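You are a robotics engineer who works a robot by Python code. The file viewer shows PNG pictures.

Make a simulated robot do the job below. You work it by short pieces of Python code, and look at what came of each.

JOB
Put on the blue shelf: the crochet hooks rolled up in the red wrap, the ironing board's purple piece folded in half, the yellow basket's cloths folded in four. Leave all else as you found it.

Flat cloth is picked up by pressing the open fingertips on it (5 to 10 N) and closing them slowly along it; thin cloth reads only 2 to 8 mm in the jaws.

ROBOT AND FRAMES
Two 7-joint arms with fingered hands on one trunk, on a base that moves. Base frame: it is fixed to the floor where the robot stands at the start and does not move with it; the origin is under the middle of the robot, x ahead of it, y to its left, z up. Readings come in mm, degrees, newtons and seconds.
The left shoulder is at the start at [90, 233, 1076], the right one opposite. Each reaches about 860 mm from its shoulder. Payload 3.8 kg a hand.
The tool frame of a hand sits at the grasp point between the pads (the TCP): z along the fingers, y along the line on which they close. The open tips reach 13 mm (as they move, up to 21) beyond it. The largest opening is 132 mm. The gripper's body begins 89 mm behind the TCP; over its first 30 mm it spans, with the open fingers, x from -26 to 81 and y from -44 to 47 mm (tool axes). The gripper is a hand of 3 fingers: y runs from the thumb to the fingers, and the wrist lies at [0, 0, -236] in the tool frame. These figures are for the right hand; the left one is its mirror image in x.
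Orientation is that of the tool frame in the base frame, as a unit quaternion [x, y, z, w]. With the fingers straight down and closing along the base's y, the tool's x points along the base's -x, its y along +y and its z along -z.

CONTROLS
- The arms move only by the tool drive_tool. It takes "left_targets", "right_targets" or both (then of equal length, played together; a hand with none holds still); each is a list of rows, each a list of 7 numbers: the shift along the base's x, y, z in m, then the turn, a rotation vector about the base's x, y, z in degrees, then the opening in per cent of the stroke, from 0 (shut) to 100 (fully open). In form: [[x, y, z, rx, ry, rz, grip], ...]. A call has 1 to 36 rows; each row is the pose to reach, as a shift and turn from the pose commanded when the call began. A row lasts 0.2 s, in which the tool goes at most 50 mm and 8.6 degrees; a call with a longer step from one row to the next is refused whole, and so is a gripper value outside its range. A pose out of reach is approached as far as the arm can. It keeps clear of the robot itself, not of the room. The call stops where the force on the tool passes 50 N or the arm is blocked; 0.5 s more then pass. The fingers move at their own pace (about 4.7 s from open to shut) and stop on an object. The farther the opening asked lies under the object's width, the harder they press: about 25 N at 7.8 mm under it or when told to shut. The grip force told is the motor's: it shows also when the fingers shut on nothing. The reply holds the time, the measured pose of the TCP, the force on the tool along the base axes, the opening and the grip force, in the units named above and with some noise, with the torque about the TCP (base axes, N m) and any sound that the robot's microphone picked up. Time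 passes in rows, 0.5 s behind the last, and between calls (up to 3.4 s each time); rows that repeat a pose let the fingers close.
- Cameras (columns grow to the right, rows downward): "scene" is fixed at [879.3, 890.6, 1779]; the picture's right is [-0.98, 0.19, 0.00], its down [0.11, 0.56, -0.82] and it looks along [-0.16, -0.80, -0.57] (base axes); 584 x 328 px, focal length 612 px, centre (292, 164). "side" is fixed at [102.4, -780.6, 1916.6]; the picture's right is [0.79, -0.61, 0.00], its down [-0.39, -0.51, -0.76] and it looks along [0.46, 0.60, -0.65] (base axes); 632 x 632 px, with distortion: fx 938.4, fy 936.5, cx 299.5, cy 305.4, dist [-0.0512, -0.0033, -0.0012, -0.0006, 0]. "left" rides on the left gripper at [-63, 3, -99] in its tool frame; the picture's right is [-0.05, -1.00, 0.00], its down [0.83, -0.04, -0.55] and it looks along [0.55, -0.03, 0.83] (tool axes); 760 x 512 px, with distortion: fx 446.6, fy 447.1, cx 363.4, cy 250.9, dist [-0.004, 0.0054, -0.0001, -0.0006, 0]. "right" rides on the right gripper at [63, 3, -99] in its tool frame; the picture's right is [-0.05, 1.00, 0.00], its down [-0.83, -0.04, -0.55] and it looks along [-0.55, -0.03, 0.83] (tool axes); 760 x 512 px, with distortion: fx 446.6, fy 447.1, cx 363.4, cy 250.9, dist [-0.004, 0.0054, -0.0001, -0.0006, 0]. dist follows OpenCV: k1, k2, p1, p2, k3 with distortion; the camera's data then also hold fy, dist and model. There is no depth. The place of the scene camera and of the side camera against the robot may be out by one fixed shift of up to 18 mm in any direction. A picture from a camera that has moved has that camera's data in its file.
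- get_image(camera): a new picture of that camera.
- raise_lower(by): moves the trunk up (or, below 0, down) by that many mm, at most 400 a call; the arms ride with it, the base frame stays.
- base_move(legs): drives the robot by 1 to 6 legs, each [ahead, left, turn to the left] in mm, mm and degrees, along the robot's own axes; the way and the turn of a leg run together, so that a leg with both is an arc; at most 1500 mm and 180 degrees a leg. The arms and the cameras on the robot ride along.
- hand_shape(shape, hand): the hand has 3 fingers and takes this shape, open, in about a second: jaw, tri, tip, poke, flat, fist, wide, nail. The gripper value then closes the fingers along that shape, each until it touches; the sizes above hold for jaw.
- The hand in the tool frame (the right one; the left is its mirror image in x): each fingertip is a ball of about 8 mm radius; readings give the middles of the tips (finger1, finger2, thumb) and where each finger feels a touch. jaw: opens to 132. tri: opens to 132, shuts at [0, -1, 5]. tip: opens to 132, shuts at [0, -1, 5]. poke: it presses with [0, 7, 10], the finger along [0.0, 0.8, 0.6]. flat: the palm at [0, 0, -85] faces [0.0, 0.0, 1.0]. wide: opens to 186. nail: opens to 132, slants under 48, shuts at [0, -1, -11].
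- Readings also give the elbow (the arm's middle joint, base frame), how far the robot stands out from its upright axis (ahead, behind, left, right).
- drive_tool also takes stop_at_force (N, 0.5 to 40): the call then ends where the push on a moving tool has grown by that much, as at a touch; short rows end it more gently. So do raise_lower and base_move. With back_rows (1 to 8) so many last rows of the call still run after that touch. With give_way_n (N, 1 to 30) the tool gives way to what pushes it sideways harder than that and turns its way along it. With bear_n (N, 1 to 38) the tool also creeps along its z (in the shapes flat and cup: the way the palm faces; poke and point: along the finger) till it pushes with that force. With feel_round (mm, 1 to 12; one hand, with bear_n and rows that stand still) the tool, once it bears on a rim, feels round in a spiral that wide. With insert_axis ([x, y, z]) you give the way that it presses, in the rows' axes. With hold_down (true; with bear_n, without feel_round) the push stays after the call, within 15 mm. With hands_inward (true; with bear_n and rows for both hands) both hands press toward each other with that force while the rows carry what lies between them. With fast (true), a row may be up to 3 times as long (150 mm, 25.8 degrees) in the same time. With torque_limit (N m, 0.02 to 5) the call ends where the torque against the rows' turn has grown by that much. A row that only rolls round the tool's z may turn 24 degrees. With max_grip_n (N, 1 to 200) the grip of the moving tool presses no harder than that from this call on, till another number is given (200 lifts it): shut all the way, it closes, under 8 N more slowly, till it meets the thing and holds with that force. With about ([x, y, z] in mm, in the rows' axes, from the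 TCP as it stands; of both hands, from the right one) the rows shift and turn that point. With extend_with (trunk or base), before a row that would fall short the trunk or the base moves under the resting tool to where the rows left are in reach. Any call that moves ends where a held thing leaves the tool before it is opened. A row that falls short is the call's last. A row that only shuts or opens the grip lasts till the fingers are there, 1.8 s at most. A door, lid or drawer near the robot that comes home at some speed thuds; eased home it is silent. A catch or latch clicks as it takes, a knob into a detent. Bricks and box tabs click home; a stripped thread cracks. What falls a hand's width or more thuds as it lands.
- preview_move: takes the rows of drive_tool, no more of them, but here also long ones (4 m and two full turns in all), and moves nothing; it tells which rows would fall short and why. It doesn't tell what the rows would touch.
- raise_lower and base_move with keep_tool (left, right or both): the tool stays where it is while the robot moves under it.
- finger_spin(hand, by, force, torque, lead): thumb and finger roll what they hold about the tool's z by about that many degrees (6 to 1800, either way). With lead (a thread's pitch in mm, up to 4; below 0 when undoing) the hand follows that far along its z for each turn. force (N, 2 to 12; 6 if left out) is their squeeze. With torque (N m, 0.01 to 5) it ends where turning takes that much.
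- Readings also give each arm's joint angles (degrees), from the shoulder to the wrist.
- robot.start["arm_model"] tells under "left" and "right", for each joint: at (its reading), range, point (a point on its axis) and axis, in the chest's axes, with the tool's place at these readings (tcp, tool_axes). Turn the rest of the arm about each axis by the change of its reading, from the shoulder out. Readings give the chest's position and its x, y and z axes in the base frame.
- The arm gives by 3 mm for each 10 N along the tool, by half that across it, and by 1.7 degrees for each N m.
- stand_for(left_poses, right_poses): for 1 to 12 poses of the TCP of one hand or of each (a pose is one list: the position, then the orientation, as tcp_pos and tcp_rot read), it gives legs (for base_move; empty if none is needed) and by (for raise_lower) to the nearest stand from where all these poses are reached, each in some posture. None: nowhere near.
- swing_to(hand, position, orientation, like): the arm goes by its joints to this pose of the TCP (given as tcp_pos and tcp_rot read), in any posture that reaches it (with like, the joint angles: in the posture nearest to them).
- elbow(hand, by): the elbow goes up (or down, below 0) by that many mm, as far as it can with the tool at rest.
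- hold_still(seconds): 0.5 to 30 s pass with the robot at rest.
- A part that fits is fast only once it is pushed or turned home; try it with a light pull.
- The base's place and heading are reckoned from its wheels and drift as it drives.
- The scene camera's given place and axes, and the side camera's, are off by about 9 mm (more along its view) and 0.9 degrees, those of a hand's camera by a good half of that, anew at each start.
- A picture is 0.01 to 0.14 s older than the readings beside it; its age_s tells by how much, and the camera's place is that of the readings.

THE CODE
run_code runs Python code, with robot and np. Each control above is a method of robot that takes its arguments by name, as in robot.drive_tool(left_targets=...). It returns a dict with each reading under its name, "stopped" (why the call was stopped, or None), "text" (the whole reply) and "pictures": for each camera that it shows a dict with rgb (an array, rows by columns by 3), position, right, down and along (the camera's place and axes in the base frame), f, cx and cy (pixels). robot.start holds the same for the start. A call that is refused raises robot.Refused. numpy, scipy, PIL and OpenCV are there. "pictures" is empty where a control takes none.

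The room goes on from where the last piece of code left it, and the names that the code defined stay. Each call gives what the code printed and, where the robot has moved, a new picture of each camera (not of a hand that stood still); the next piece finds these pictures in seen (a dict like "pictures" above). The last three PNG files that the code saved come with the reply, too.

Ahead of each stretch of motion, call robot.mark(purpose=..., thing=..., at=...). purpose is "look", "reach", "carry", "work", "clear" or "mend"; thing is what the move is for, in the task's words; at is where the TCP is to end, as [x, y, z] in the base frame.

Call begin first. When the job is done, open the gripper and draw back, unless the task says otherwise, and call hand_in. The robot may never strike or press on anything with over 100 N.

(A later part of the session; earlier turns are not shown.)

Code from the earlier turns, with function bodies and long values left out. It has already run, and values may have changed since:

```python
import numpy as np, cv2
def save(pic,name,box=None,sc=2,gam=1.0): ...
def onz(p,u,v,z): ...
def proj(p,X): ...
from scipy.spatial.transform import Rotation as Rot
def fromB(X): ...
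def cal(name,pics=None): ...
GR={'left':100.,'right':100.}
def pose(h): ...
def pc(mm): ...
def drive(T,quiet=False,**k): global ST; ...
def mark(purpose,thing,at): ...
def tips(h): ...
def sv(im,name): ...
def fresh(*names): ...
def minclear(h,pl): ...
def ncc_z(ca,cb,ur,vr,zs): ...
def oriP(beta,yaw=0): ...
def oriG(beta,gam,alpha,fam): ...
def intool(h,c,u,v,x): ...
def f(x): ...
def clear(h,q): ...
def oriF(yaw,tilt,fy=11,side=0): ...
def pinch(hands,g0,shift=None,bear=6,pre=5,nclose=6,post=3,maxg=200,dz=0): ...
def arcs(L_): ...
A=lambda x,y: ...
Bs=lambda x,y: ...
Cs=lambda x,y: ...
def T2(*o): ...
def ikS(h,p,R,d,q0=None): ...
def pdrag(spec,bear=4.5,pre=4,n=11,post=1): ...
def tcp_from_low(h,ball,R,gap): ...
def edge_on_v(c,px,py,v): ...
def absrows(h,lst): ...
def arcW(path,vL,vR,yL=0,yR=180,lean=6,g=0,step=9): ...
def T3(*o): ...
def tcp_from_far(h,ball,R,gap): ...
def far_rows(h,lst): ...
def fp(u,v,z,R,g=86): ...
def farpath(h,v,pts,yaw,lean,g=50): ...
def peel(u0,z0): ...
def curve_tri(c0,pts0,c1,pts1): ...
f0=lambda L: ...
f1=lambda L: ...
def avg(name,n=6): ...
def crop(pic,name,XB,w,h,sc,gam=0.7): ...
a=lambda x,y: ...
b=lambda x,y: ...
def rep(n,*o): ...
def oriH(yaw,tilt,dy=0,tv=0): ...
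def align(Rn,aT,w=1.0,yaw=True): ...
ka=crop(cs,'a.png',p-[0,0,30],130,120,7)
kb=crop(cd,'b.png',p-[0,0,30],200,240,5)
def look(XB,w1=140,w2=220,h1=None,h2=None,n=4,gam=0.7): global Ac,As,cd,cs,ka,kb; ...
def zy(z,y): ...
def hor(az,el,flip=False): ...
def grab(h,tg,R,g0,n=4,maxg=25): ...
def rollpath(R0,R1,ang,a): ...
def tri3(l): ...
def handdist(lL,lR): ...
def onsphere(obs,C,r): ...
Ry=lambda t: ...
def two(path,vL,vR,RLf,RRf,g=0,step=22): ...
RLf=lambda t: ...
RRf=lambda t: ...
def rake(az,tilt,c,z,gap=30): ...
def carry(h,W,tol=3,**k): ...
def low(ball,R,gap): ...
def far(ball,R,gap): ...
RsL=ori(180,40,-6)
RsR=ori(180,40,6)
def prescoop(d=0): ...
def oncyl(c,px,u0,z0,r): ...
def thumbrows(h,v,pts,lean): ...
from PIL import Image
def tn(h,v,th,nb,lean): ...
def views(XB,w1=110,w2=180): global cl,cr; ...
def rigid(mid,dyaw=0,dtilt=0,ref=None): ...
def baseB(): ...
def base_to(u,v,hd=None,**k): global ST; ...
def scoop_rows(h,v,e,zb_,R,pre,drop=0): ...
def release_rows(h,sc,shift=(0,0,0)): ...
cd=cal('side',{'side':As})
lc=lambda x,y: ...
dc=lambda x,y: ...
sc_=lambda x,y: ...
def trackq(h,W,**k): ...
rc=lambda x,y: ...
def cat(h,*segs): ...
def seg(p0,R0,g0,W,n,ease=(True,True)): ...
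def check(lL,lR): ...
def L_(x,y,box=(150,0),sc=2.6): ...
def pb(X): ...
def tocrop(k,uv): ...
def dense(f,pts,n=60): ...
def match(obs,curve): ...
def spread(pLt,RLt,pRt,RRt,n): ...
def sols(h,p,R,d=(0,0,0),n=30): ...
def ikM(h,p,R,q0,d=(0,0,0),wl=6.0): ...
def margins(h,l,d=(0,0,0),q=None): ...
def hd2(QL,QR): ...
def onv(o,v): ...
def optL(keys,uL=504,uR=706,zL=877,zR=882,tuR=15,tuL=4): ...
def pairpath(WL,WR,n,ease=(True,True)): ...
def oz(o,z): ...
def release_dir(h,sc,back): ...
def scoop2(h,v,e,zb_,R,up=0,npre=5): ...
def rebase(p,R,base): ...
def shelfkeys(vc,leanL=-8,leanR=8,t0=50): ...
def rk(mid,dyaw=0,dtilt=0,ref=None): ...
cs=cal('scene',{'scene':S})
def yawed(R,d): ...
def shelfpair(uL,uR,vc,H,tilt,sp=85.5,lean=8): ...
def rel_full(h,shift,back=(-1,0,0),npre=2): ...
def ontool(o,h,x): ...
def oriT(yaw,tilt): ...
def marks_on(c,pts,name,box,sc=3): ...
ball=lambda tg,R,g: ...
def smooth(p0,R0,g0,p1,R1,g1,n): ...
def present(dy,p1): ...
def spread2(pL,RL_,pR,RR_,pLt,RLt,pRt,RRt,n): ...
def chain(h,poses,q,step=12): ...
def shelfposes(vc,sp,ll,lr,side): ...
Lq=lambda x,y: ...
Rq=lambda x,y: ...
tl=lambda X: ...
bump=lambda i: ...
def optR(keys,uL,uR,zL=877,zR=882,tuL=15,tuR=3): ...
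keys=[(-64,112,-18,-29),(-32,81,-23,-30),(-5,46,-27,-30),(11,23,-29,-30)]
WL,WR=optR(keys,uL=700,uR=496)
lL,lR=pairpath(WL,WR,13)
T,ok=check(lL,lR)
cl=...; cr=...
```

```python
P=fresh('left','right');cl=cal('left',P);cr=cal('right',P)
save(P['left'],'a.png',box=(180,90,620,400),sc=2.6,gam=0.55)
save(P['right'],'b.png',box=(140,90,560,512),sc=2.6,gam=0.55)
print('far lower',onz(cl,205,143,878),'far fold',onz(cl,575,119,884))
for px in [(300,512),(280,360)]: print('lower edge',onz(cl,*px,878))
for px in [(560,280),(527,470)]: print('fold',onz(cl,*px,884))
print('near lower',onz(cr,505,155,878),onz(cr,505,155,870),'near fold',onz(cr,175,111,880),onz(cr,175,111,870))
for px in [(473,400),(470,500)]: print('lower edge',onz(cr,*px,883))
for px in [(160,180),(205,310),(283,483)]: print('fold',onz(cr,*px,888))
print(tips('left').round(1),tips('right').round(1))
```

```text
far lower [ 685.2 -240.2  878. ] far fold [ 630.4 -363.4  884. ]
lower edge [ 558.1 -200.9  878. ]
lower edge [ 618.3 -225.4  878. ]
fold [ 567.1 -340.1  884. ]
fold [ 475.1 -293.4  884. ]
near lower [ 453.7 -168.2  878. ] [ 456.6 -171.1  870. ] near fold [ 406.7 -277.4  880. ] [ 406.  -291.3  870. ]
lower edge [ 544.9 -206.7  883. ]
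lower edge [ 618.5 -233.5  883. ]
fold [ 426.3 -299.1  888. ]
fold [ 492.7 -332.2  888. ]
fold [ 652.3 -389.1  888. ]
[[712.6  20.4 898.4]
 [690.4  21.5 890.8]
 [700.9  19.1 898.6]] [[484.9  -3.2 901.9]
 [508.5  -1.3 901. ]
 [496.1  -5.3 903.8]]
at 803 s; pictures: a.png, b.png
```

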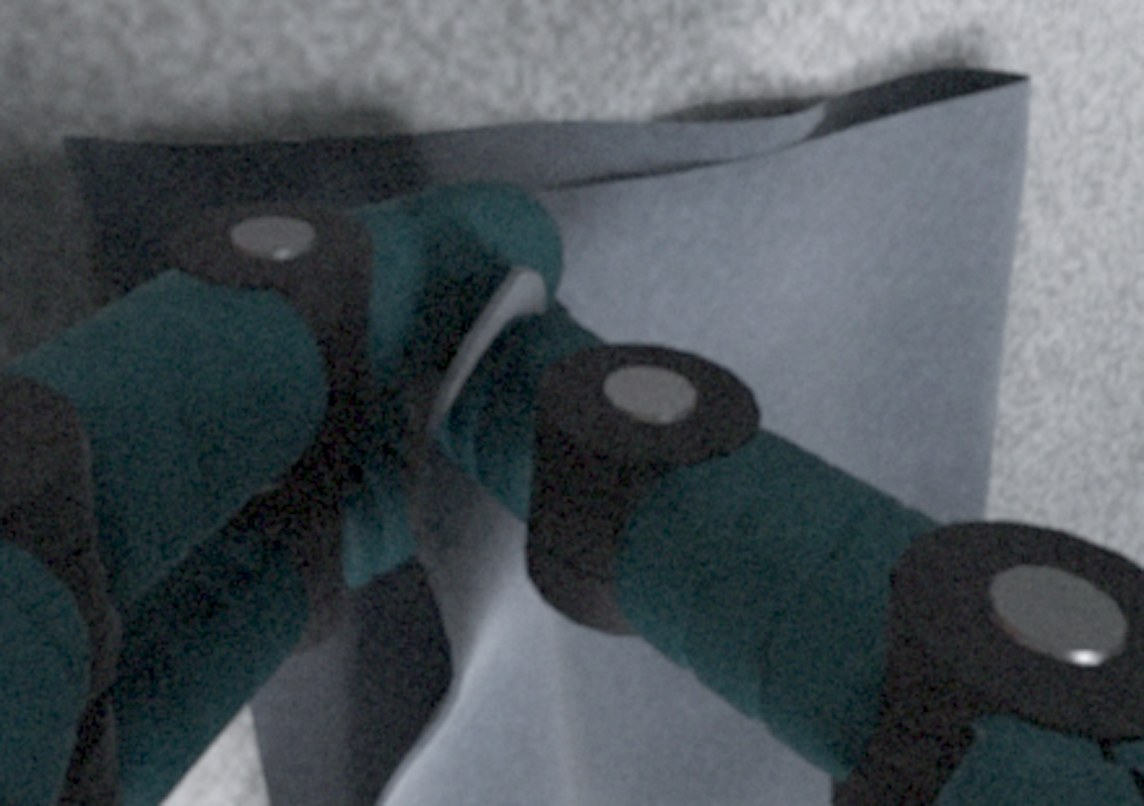

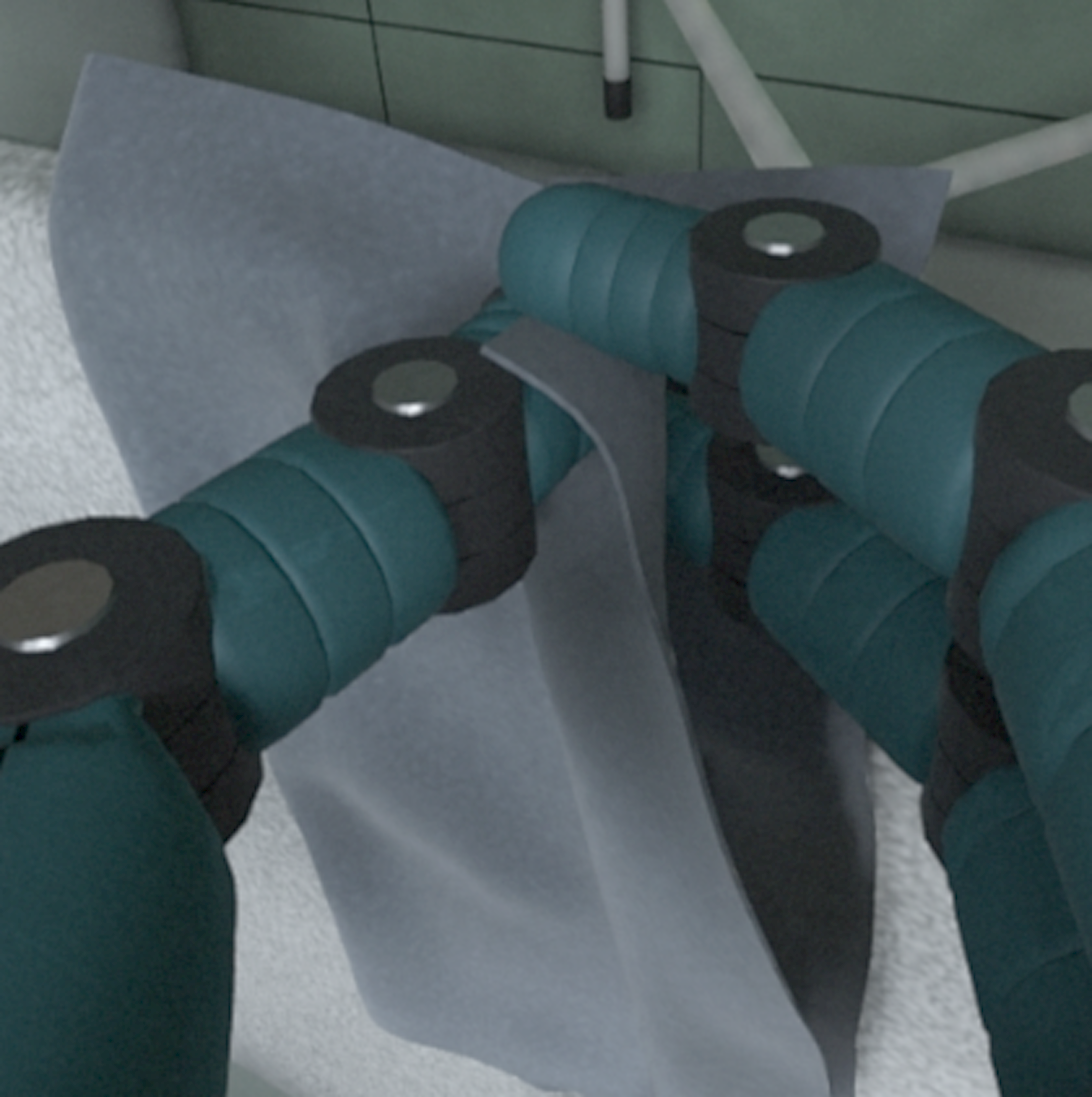

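```python
print('far lower',oz((cl,205,143),878),'far fold',oz((cl,575,119),884))
for px in [(300,512),(280,360)]: print('lower edge',oz((cl,*px),878))
for px in [(560,280),(527,470)]: print('fold',oz((cl,*px),884))
print('near lower',oz((cr,505,155),878),oz((cr,505,155),870),'near fold',oz((cr,175,111),880),oz((cr,175,111),870))
for px in [(473,400),(470,500)]: print('lower edge',oz((cr,*px),883))
for px in [(160,180),(205,310),(283,483)]: print('fold',oz((cr,*px),888))
# fixed cams
print('scene lower edge',[oz(a(*p),885) for p in [(68,553),(250,562),(450,578),(700,597)]])
print('side fold far',oz(b(915,835),890),'top corner far',T3(b(785,488),(cl,388,195)))
print('top edge mid', T3(a(390,517),b(380,580)))
print('near top corner', T3((cr,326,224),b(100,680)))
```

```text
far lower [724.   55.5 878. ] far fold [723.3 -79.4 884. ]
lower edge [591.8  40.3 878. ]
lower edge [656.7  42.1 878. ]
fold [656.  -83.5 884. ]
fold [552.9 -77.7 884. ]
near lower [483.   28.4 878. ] [486.8  26.8 870. ] near fold [484.  -90.5 880. ] [ 488.9 -103.5  870. ]
lower edge [582.   29.7 883. ]
lower edge [660.2  34.8 883. ]
fold [ 510.5 -102.5  888. ]
fold [ 584.7 -106.2  888. ]
fold [753.7 -94.1 888. ]
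scene lower edge [array([721.6,  53.9, 885. ]), array([660.1,  46.1, 885. ]), array([592.5,  40.9, 885. ]), array([509. ,  33.9, 885. ])]
side fold far [725.6 -77.4 890. ] top corner far (array([716.3,  32.8, 925.8]), [0.2, 0.2])
top edge mid (array([598.9,  43.5, 907.2]), [14.5, 14.5])
near top corner (array([484.7,   6.6, 928.5]), [5.1, 5.1])
at 803 s; pictures: none, as the robot has not moved
```

```python
print(RsL.as_matrix().round(2),RsR.as_matrix().round(2))
lL=rel_full('left',[0,4,0],back=(0,1,0),npre=1)
lR=rel_full('right',[2,2,0],back=(0,1,0),npre=1)
print(len(lL),lL[-1][0].round(),lR[-1][0].round())
hL=low([462,9,925],RsL,81);hR=low([464,-81,932],RsR,81)
print(hL,hR)
pL,RL_,gL=lL[-1];pR,RR_,gR=lR[-1]
from scipy.spatial.transform import Slerp
def mid(Ra,Rb,t): return Slerp([0,1],Rot.concatenate([Ra,Rb]))(t)
n=19
sL=seg(pL,RL_,gL,[([665,100,985],mid(RL_,RsL,0.25),pc(60)),([570,70,990],mid(RL_,RsL,0.65),pc(70)),(hL,RsL,pc(81))],n,ease=(False,True))
sR=seg(pR,RR_,gR,[([470,50,985],mid(RR_,RsR,0.2),pc(60)),([470,-40,985],mid(RR_,RsR,0.6),pc(70)),(hR,RsR,pc(81))],n,ease=(False,True))
T,ok=check(lL+sL,lR+sR);print(ok)
```

```text
[[-0.  -0.8  0.6]
 [-1.  -0.  -0.1]
 [ 0.1 -0.6 -0.8]] [[ 0.  -0.8  0.6]
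 [-1.   0.   0.1]
 [-0.1 -0.6 -0.8]]
12 [698.  58. 966.] [498.  34. 971.]
[496.7  11.2 959.9] [498.7 -83.2 966.9]
left 31 step 16 turn 4.7 clear ((46, 'cam', 'blue', 9), 0.1)
right 31 step 15 turn 5.0 clear ((238, 'cam', 'iron', 30), 0.0)
hands 37 [ 116.   38. -102.  132. -129.   77.  130.] [ 137.   44. -129.  140.   41.  -57.  -37.]
every row is in reach
True
at 803 s; pictures: scene, side
```

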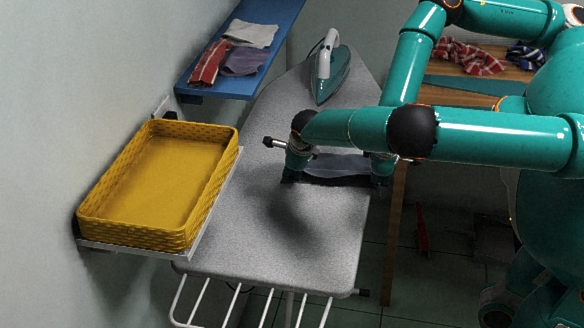

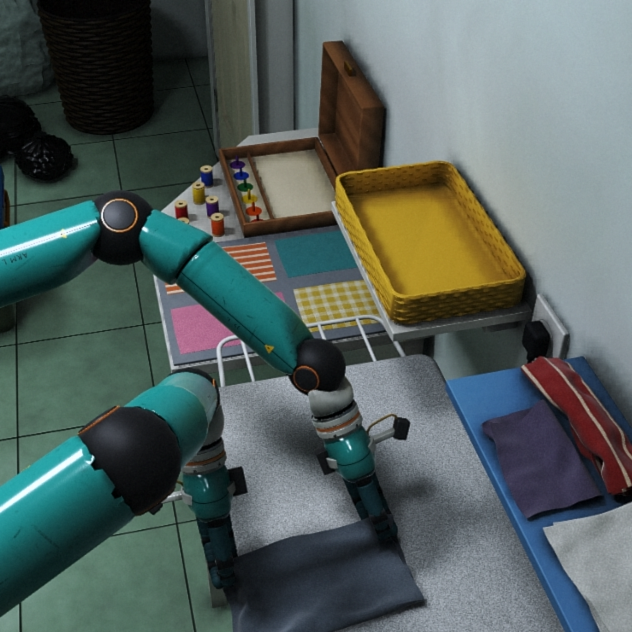

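```python
T,ok=check(lL,lR)
mark('clear','dark grey cloth',lL[-1][0])
r=drive(T)
views([600,-30,884],w1=130,w2=240)
```

```text
left 12 step 13 turn 0.0 clear ((46, 'cam', 'blue', 9), 0.0)
right 12 step 13 turn 0.0 clear ((251, 'fore', 'bshelf', 0), 0.0)
hands 37 [ 110.   49. -108.   76.  -48.   38.  -58.] [ 130.    9. -111.   75.  120.  -87.  -13.]
every row is in reach
t 806.0 stopped: None
left B [698.4  57.7 966.5] z [0.25, -0.49, -0.83] y [0.07, 0.87, -0.49] F [-1.4  1.9  0.4] gap 50.2 grip 0.0 
   q [109.9, 48.6, -107.0, 76.6, -49.1, 37.8, -57.6] elbow [ 418.2  348.6 1263. ] tips [[-12.2, 33.3, 4.6], [11.7, 32.0, 5.4], [0.5, -34.0, 4.3]]
right B [498.4  34.3 971.4] z [0.05, -0.48, -0.87] y [0.01, 0.88, -0.48] F [-0.6  0.4 -0.1] gap 49.1 grip 0.1 
   q [129.9, 9.2, -110.4, 74.8, 119.4, -87.6, -12.8] elbow [ 390.5 -103.8 1309.1] tips [[12.4, 33.3, 4.4], [-11.6, 33.5, 5.6], [-0.2, -33.6, 4.1]]
  > left joints allow a turn about the tool's z of: [120.0, -270.0]
  > right joints allow a turn about the tool's z of: [210.0, -160.0]
at 806 s; pictures: scene, right, left, side, a.png, b.png, c.png
```

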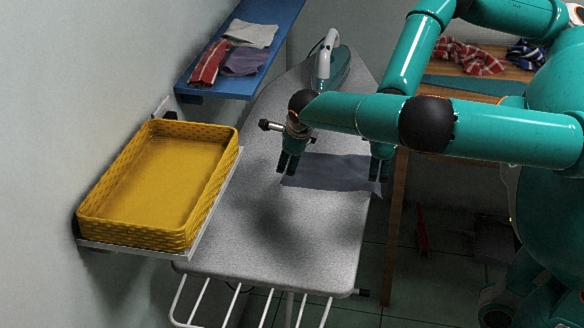

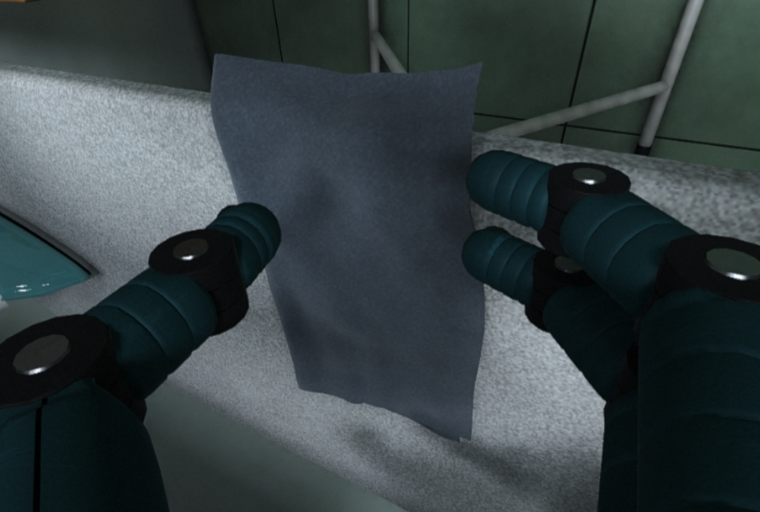

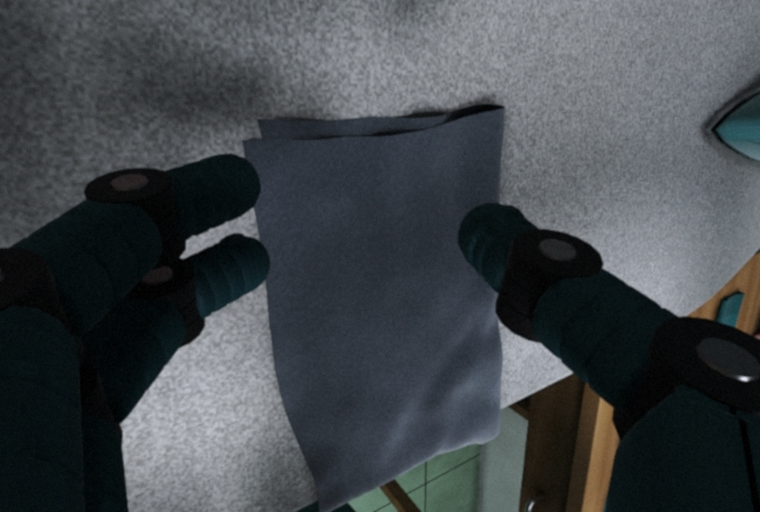

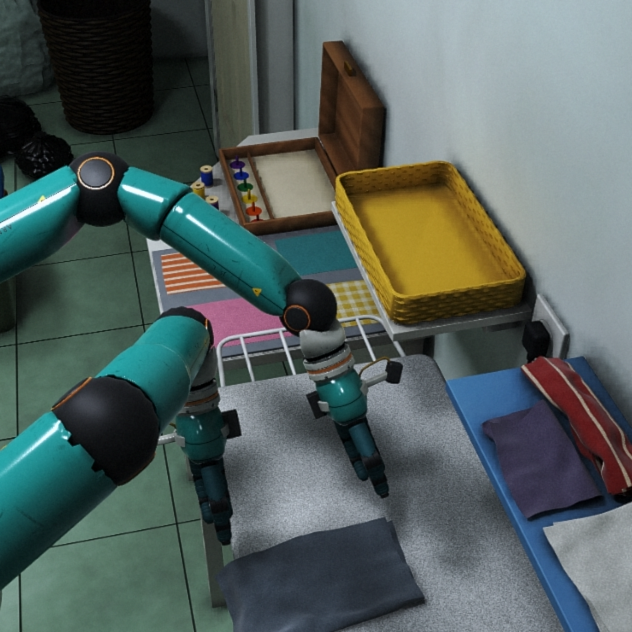

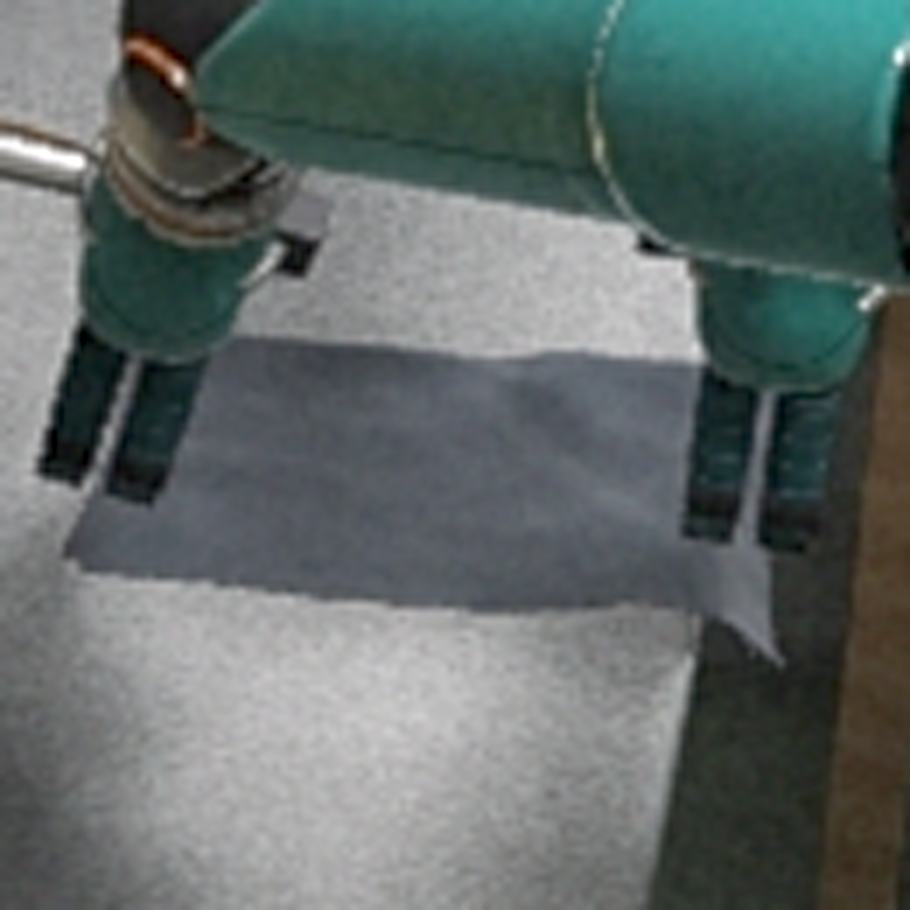

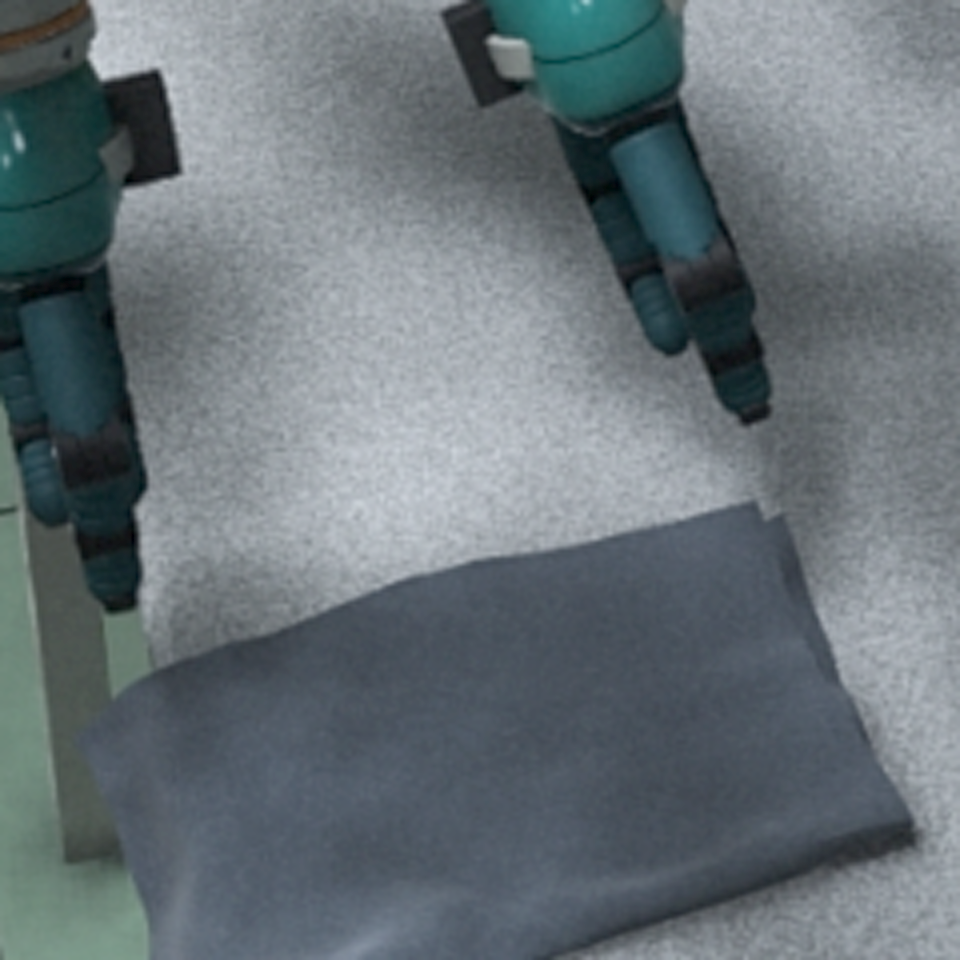

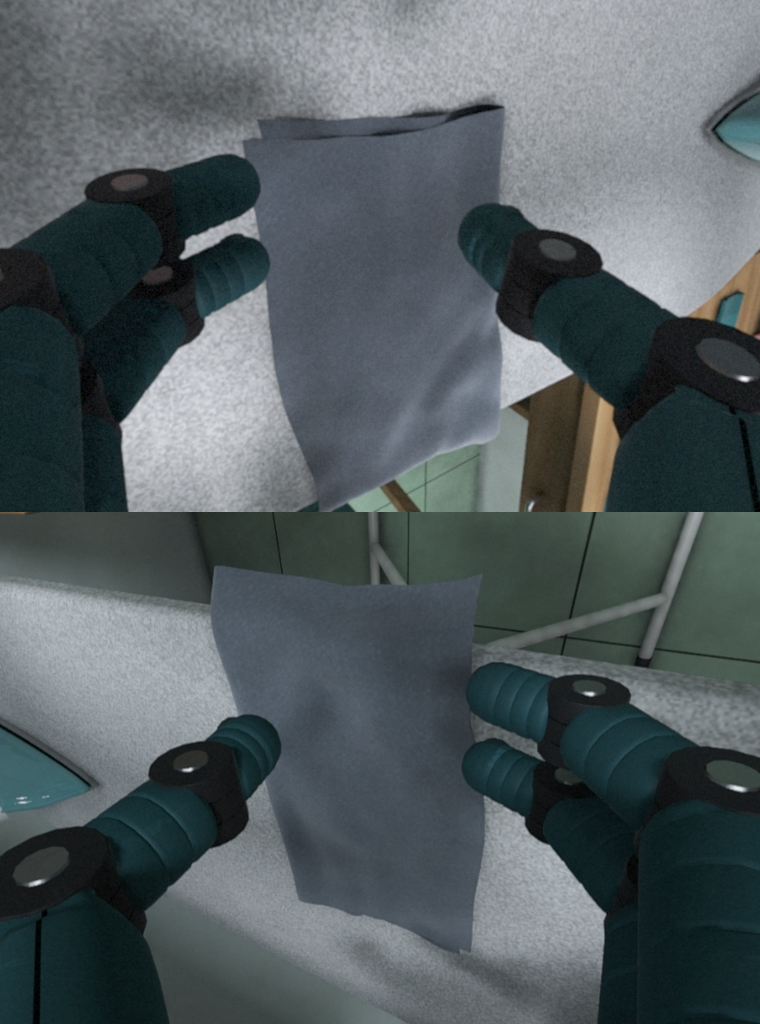

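```python
print('near free corner',T3((cr,482,62),a(785,668),b(78,740)),T3((cr,482,62),a(785,668)),T3((cr,482,62),b(78,740)))
print('near fold corner',T3((cr,215,55),(cl,490,442)))
print('far top',oz((cl,244,141),880),'far low',oz((cl,258,120),878),'far fold',oz((cl,504,106),884))
for px in [(476,100),(472,135),(470,215),(484,300),(478,370),(470,438)]: print('free',oz((cr,*px),886))
for px in [(211,100),(222,160),(240,200),(272,300),(300,388)]: print('fold',oz((cr,*px),888))
for px in [(260,62),(310,68),(360,73),(420,72),(455,68)]: print('near edge',oz((cr,*px),880),oz((cr,*px),870))
print('board edge',oz((cr,100,80),882),oz((cr,205,93),882),oz((cr,490,133),882),oz((cr,700,165),882))
```

```text
near free corner (array([481.8,  34.4, 862.1]), [3.1, 3.7, 0.8]) (array([481.7,  33.3, 860.7]), [3.3, 3.3]) (array([483.1,  33.3, 865. ]), [0.8, 0.8])
near fold corner (array([484.8, -97.5, 878.5]), [1.6, 1.6])
far top [715.8  63.4 880. ] far low [723.4  56.2 878. ] far fold [724.1 -76.7 884. ]
free [492.  38. 886.]
free [506.1  37.6 886. ]
free [543.4  39.7 886. ]
free [591.2  50.7 886. ]
free [645.4  52.5 886. ]
free [716.4  53.5 886. ]
fold [ 505.1 -100.8  888. ]
fold [ 539.8 -105.   888. ]
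fold [565.  -99.2 888. ]
fold [645.3 -94.1 888. ]
fold [743.  -88.1 888. ]
near edge [486.4 -69.8 880. ] [489.4 -78.5 870. ]
near edge [487.2 -41.  880. ] [490.3 -48.2 870. ]
near edge [487.6 -15.1 880. ] [490.7 -20.8 870. ]
near edge [485.2  12.6 880. ] [488.2   8.6 870. ]
near edge [482.7  27.1 880. ] [485.6  23.9 870. ]
board edge [ 504.3 -198.9  882. ] [ 504.2 -110.5  882. ] [506.   43.7 882. ] [507.7 114.9 882. ]
at 806 s; pictures: none, as the robot has not moved
```

```python
hL=low([462,10,925],RsL,81);hR=low([464,-79,932],RsR,81)
pL,RL_=pose('left');pR,RR_=pose('right')
n=17
sL=seg(pL,RL_,GR['left'],[([660,75,980],mid(RL_,RsL,0.22),pc(60)),([570,55,985],mid(RL_,RsL,0.65),pc(70)),(hL,RsL,pc(81))],n)
sR=seg(pR,RR_,GR['right'],[([482,-5,982],mid(RR_,RsR,0.25),pc(60)),([485,-55,980],mid(RR_,RsR,0.65),pc(70)),(hR,RsR,pc(81))],n)
T,ok=check(sL,sR);print(ok)
```

```text
left 17 step 17 turn 5.5 clear ((58, 'cam', 'blue', 0), 0.2)
right 17 step 12 turn 5.8 clear ((239, 'cam', 'iron', 16), 0.0)
hands 45 [ 115.   38. -101.  132. -130.   79.  129.] [ 136.   44. -128.  140.   42.  -57.  -38.]
every row is in reach
True
at 806 s; pictures: scene, side
```

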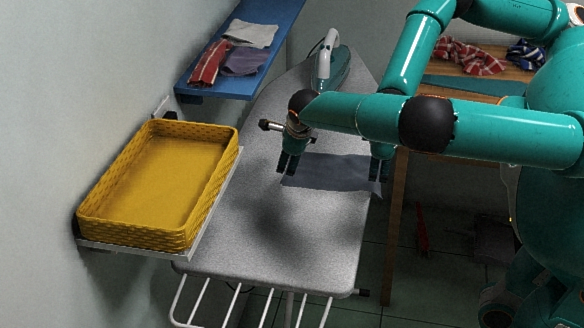

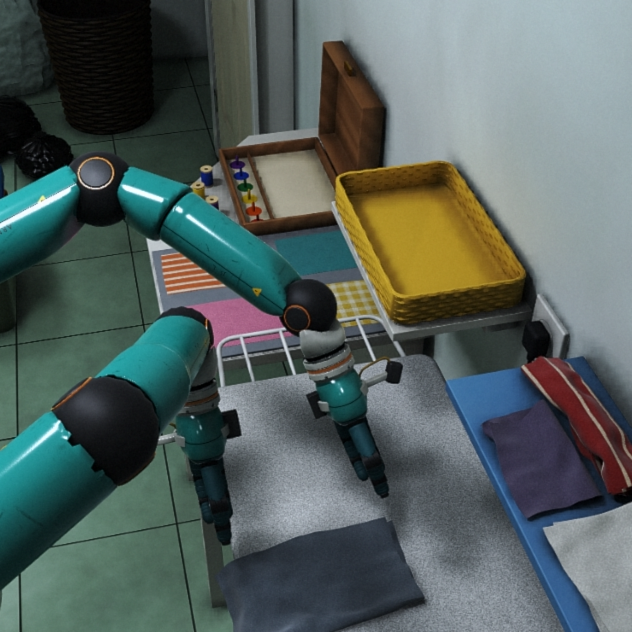

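```python
mark('reach','dark grey cloth',hL)
r=drive(T)
views([510,-35,884],w1=110,w2=200)
```

```text
t 811.6 stopped: None
left B [496.1  11.9 959.6] z [0.64, -0.1, -0.76] y [-0.77, -0.04, -0.64] F [-2.9  2.3  1. ] gap 79.2 grip 0.0 
   q [106.2, 39.4, -92.1, 132.1, -132.0, 85.7, 123.4] elbow [ 436.1  302.8 1237.1] tips [[-11.7, 49.2, 4.7], [12.2, 48.3, 5.2], [-0.3, -50.3, 4.3]]
right B [498.6 -81.1 966.4] z [0.64, 0.09, -0.76] y [-0.77, 0.03, -0.64] F [-0.7  0.8  0.1] gap 79.8 grip 0.1 
   q [137.8, 42.8, -129.3, 139.9, 41.6, -55.9, -36.4] elbow [ 369.9 -280.9 1387. ] tips [[11.2, 47.6, 5.5], [-12.1, 47.6, 4.8], [0.1, -48.9, 4.2]]
  > left joints allow a turn about the tool's z of: [360.0, -80.0]
  > right joints allow a turn about the tool's z of: [280.0, -160.0]
at 812 s; pictures: scene, right, left, side, a.png, b.png, c.png
```

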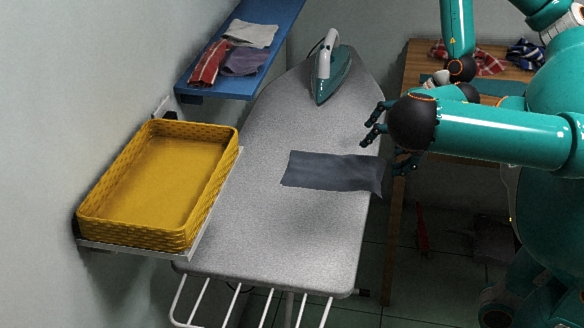

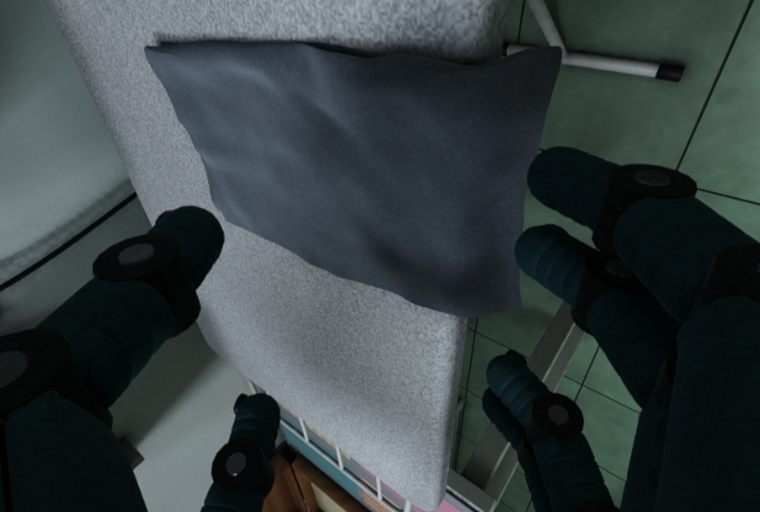

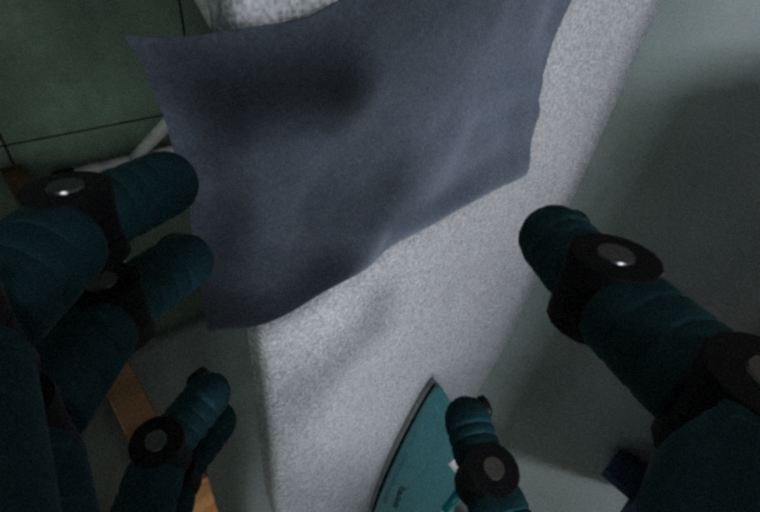

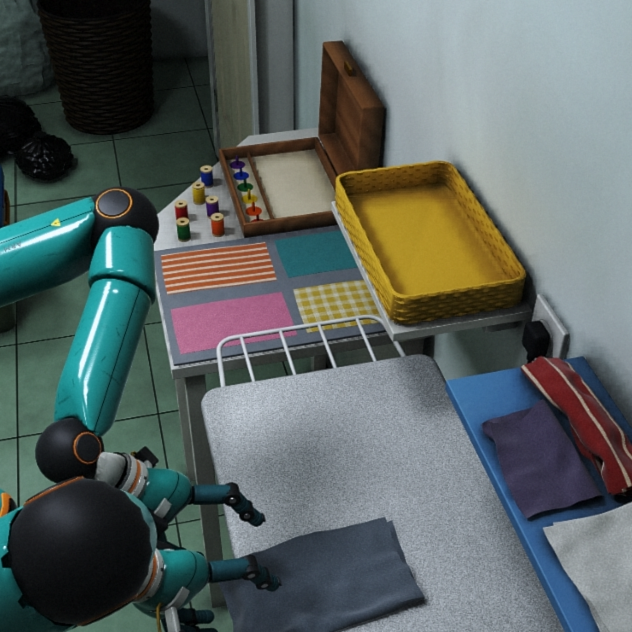

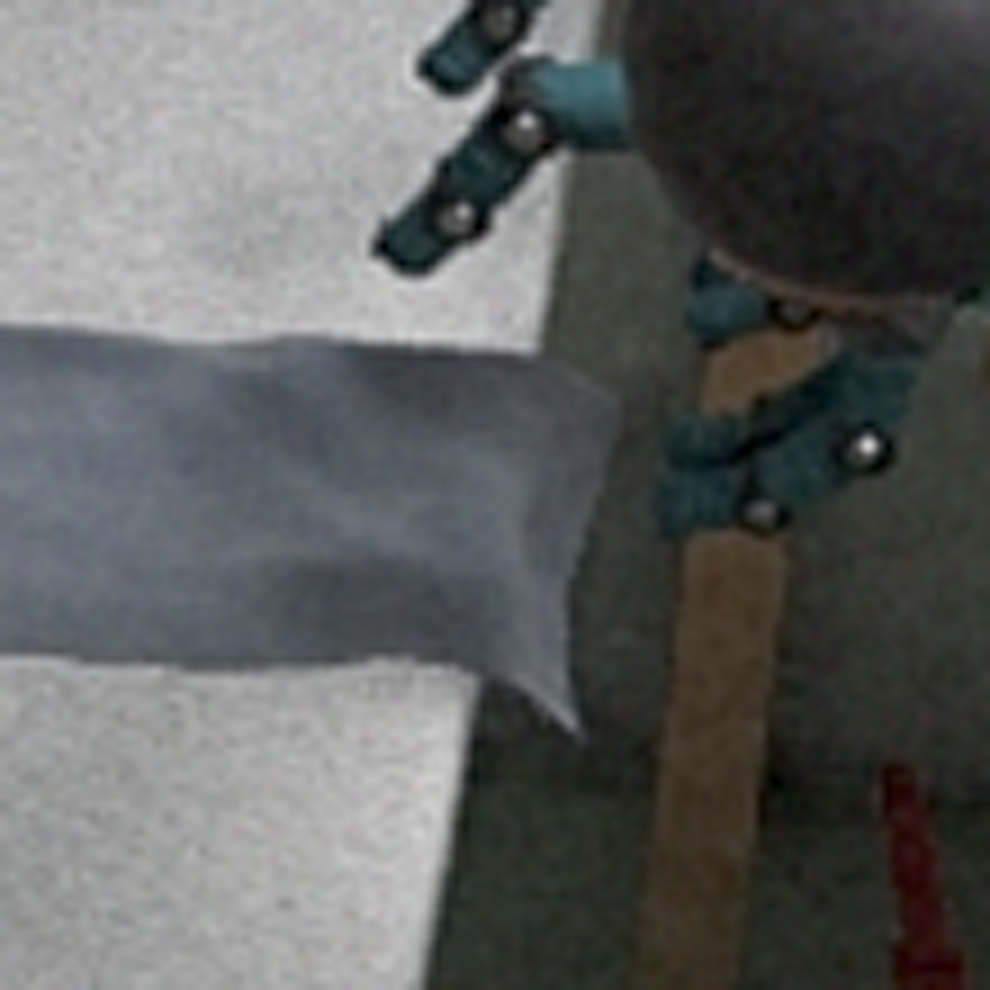

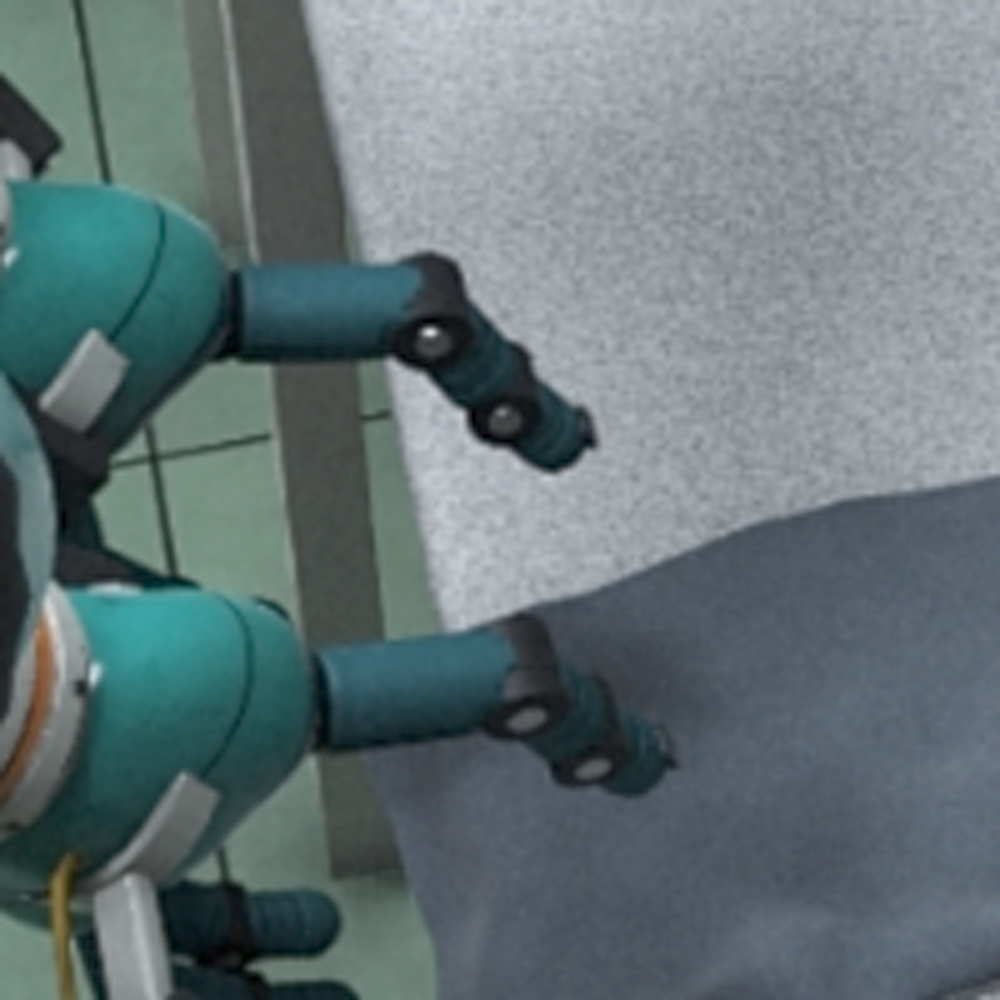

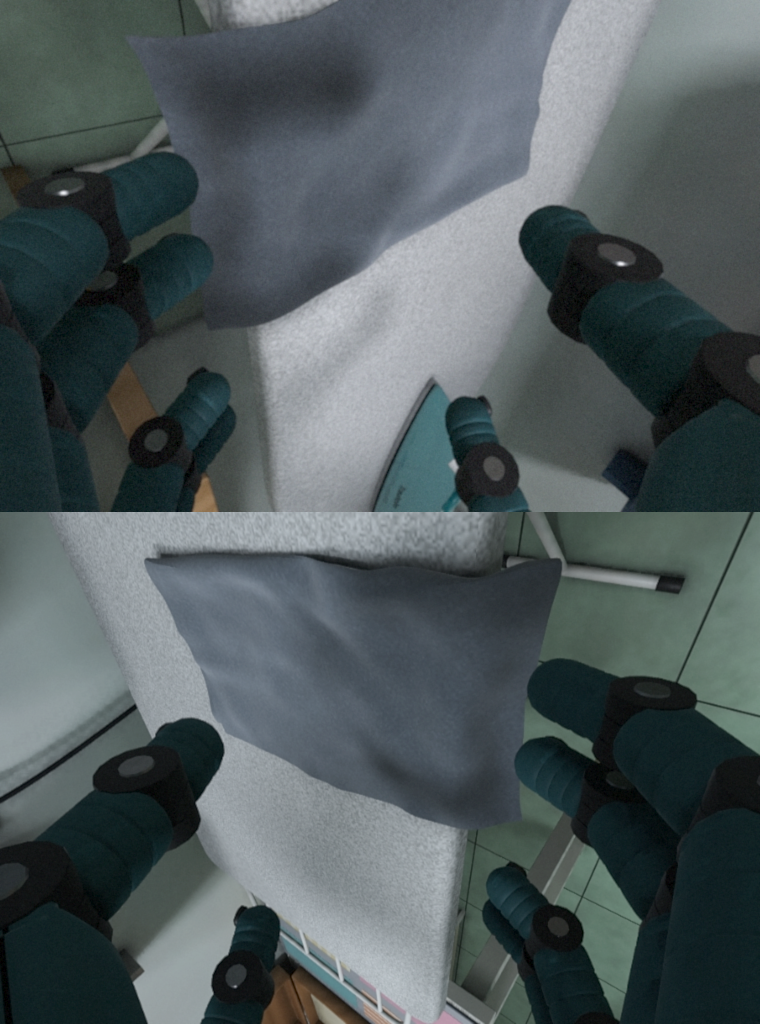

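```python
print('free',T3((cl,127,37),(cr,521,308)),T3((cl,127,37),a(585,745)),T3((cl,127,37),(cr,521,308),a(585,745)))
print('fold',T3((cl,208,329),(cr,561,48)),T3((cr,561,48),a(622,400)),T3((cl,208,329),(cr,561,48),a(622,400)))
for px in [(145,72),(165,120),(200,235)]: print('L near edge',oz((cl,*px),875),oz((cl,*px),865))
for px in [(552,90),(540,145),(525,210)]: print('R near edge',oz((cr,*px),880),oz((cr,*px),870))
print('board edge L',oz((cl,215,25),877),oz((cl,258,335),877),'R',oz((cr,500,50),882),oz((cr,462,325),882))
save({'rgb':cl['rgb']},'a.png',box=(100,0,400,360),sc=3,gam=0.55)
save({'rgb':cr['rgb']},'b.png',box=(380,0,620,360),sc=3,gam=0.55)
```

```text
free (array([482.2,  36.5, 858.2]), [5.5, 5.5]) (array([477.4,  37.1, 860.3]), [1.5, 1.5]) (array([480.8,  36. , 859.6]), [4.6, 6.5, 2.1])
fold (array([ 484.3, -101.5,  869.1]), [4.5, 4.5]) (array([ 484.8, -102.7,  874.9]), [2.4, 2.4]) (array([ 483.3, -101.9,  871.9]), [5.0, 4.6, 2.4])
L near edge [474.9  31.1 875. ] [477.7  27.7 865. ]
L near edge [477.9  14.8 875. ] [481.   10.3 865. ]
L near edge [482.4 -36.5 875. ] [485.8 -44.4 865. ]
R near edge [486.  -90.8 880. ] [489.2 -86.9 870. ]
R near edge [486.6 -70.2 880. ] [489.9 -65.  870. ]
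R near edge [487.9 -40.6 880. ] [491.2 -33.5 870. ]
board edge L [498.8  43.1 877. ] [ 502.9 -113.4  877. ] R [ 505.3 -102.1  882. ] [510.7  44.7 882. ]
at 812 s; pictures: a.png, b.png
```

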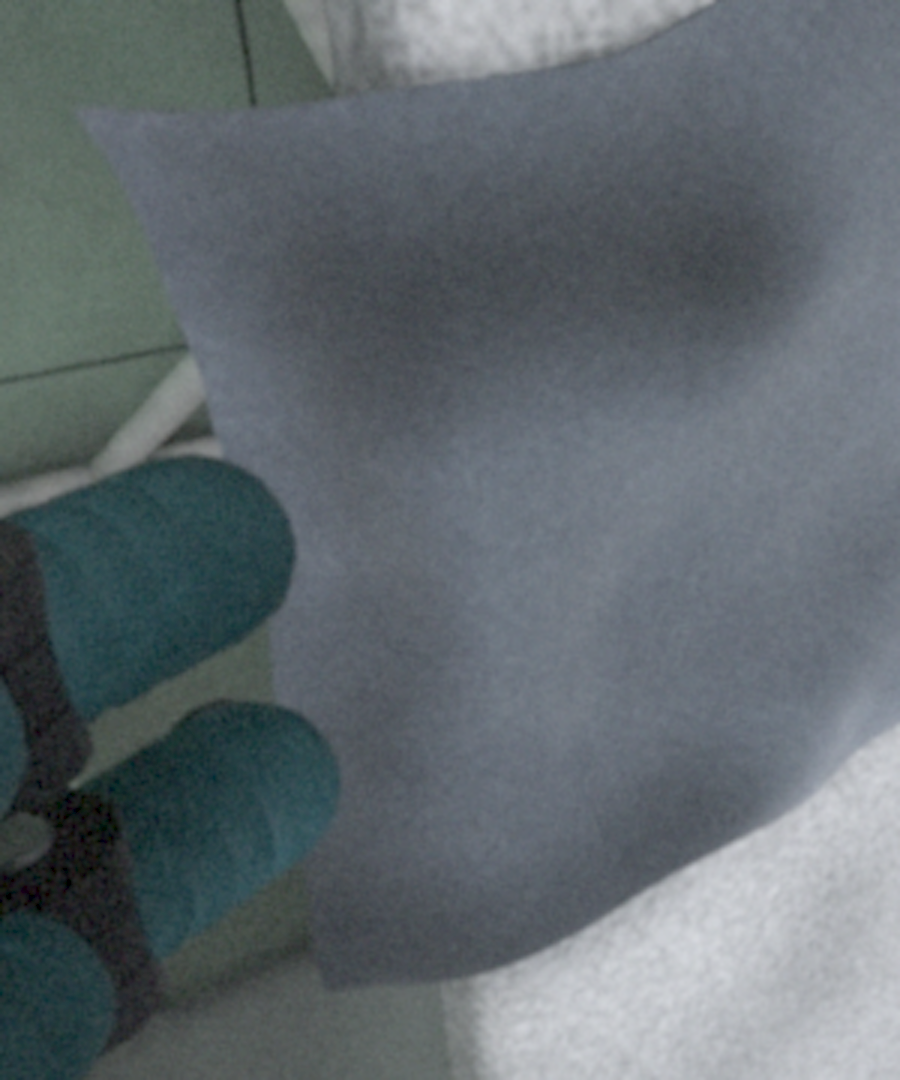

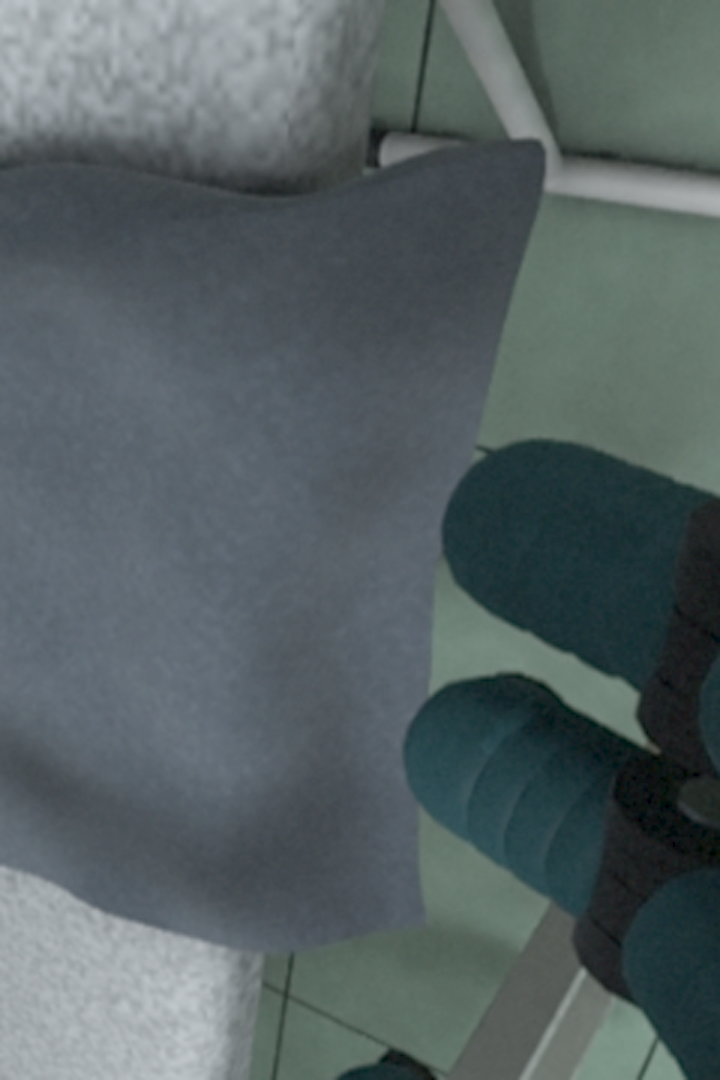

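```python
look(np.array([510,-35,915]),w1=110,w2=200,n=4)
def dots(name,cam,k,pts,col=(255,0,0)):
    im=np.array(Image.open(name).convert('RGB'))
    for p in pts:
        q=proj(cam,fromB(p))[0];x=(q[0]-k[0])*k[2];y=(q[1]-k[1])*k[2]
        cv2.circle(im,(int(x),int(y)),4,col,-1)
    Image.fromarray(im).save(name)
pts=list(tips('left'))+list(tips('right'))
print(np.round(pts,1))
dots('a.png',cs,ka,pts);dots('b.png',cd,kb,pts)
E=[[509,v,884] for v in range(-200,150,25)]
dots('a.png',cs,ka,E,(255,255,0));dots('b.png',cd,kb,E,(255,255,0))
iml=cl['rgb'].copy();imr=cr['rgb'].copy()
for im,cam,e,z in((iml,cl,510,877),(imr,cr,514,882)):
    for v in range(-300,250,15):
        for zz,col in((z,(255,255,0)),(z-25,(255,0,0))):
            q=proj(cam,fromB([e,v,zz]))[0]
            if 0<q[0]<760 and 0<q[1]<512: cv2.circle(im,(int(q[0]),int(q[1])),1,col,-1)
im=np.concatenate([iml[:,100:400],imr[:,360:660]],1)
save(im,'c.png',sc=2,gam=0.6)
```

```text
[[461.9  21.1 923.2]
 [462.1  -2.7 925.9]
 [537.4  13.9 988.6]
 [465.9 -90.3 930.7]
 [464.7 -67.1 933.4]
 [538.8 -82.4 994.5]]
at 812 s; pictures: a.png, b.png, c.png
```

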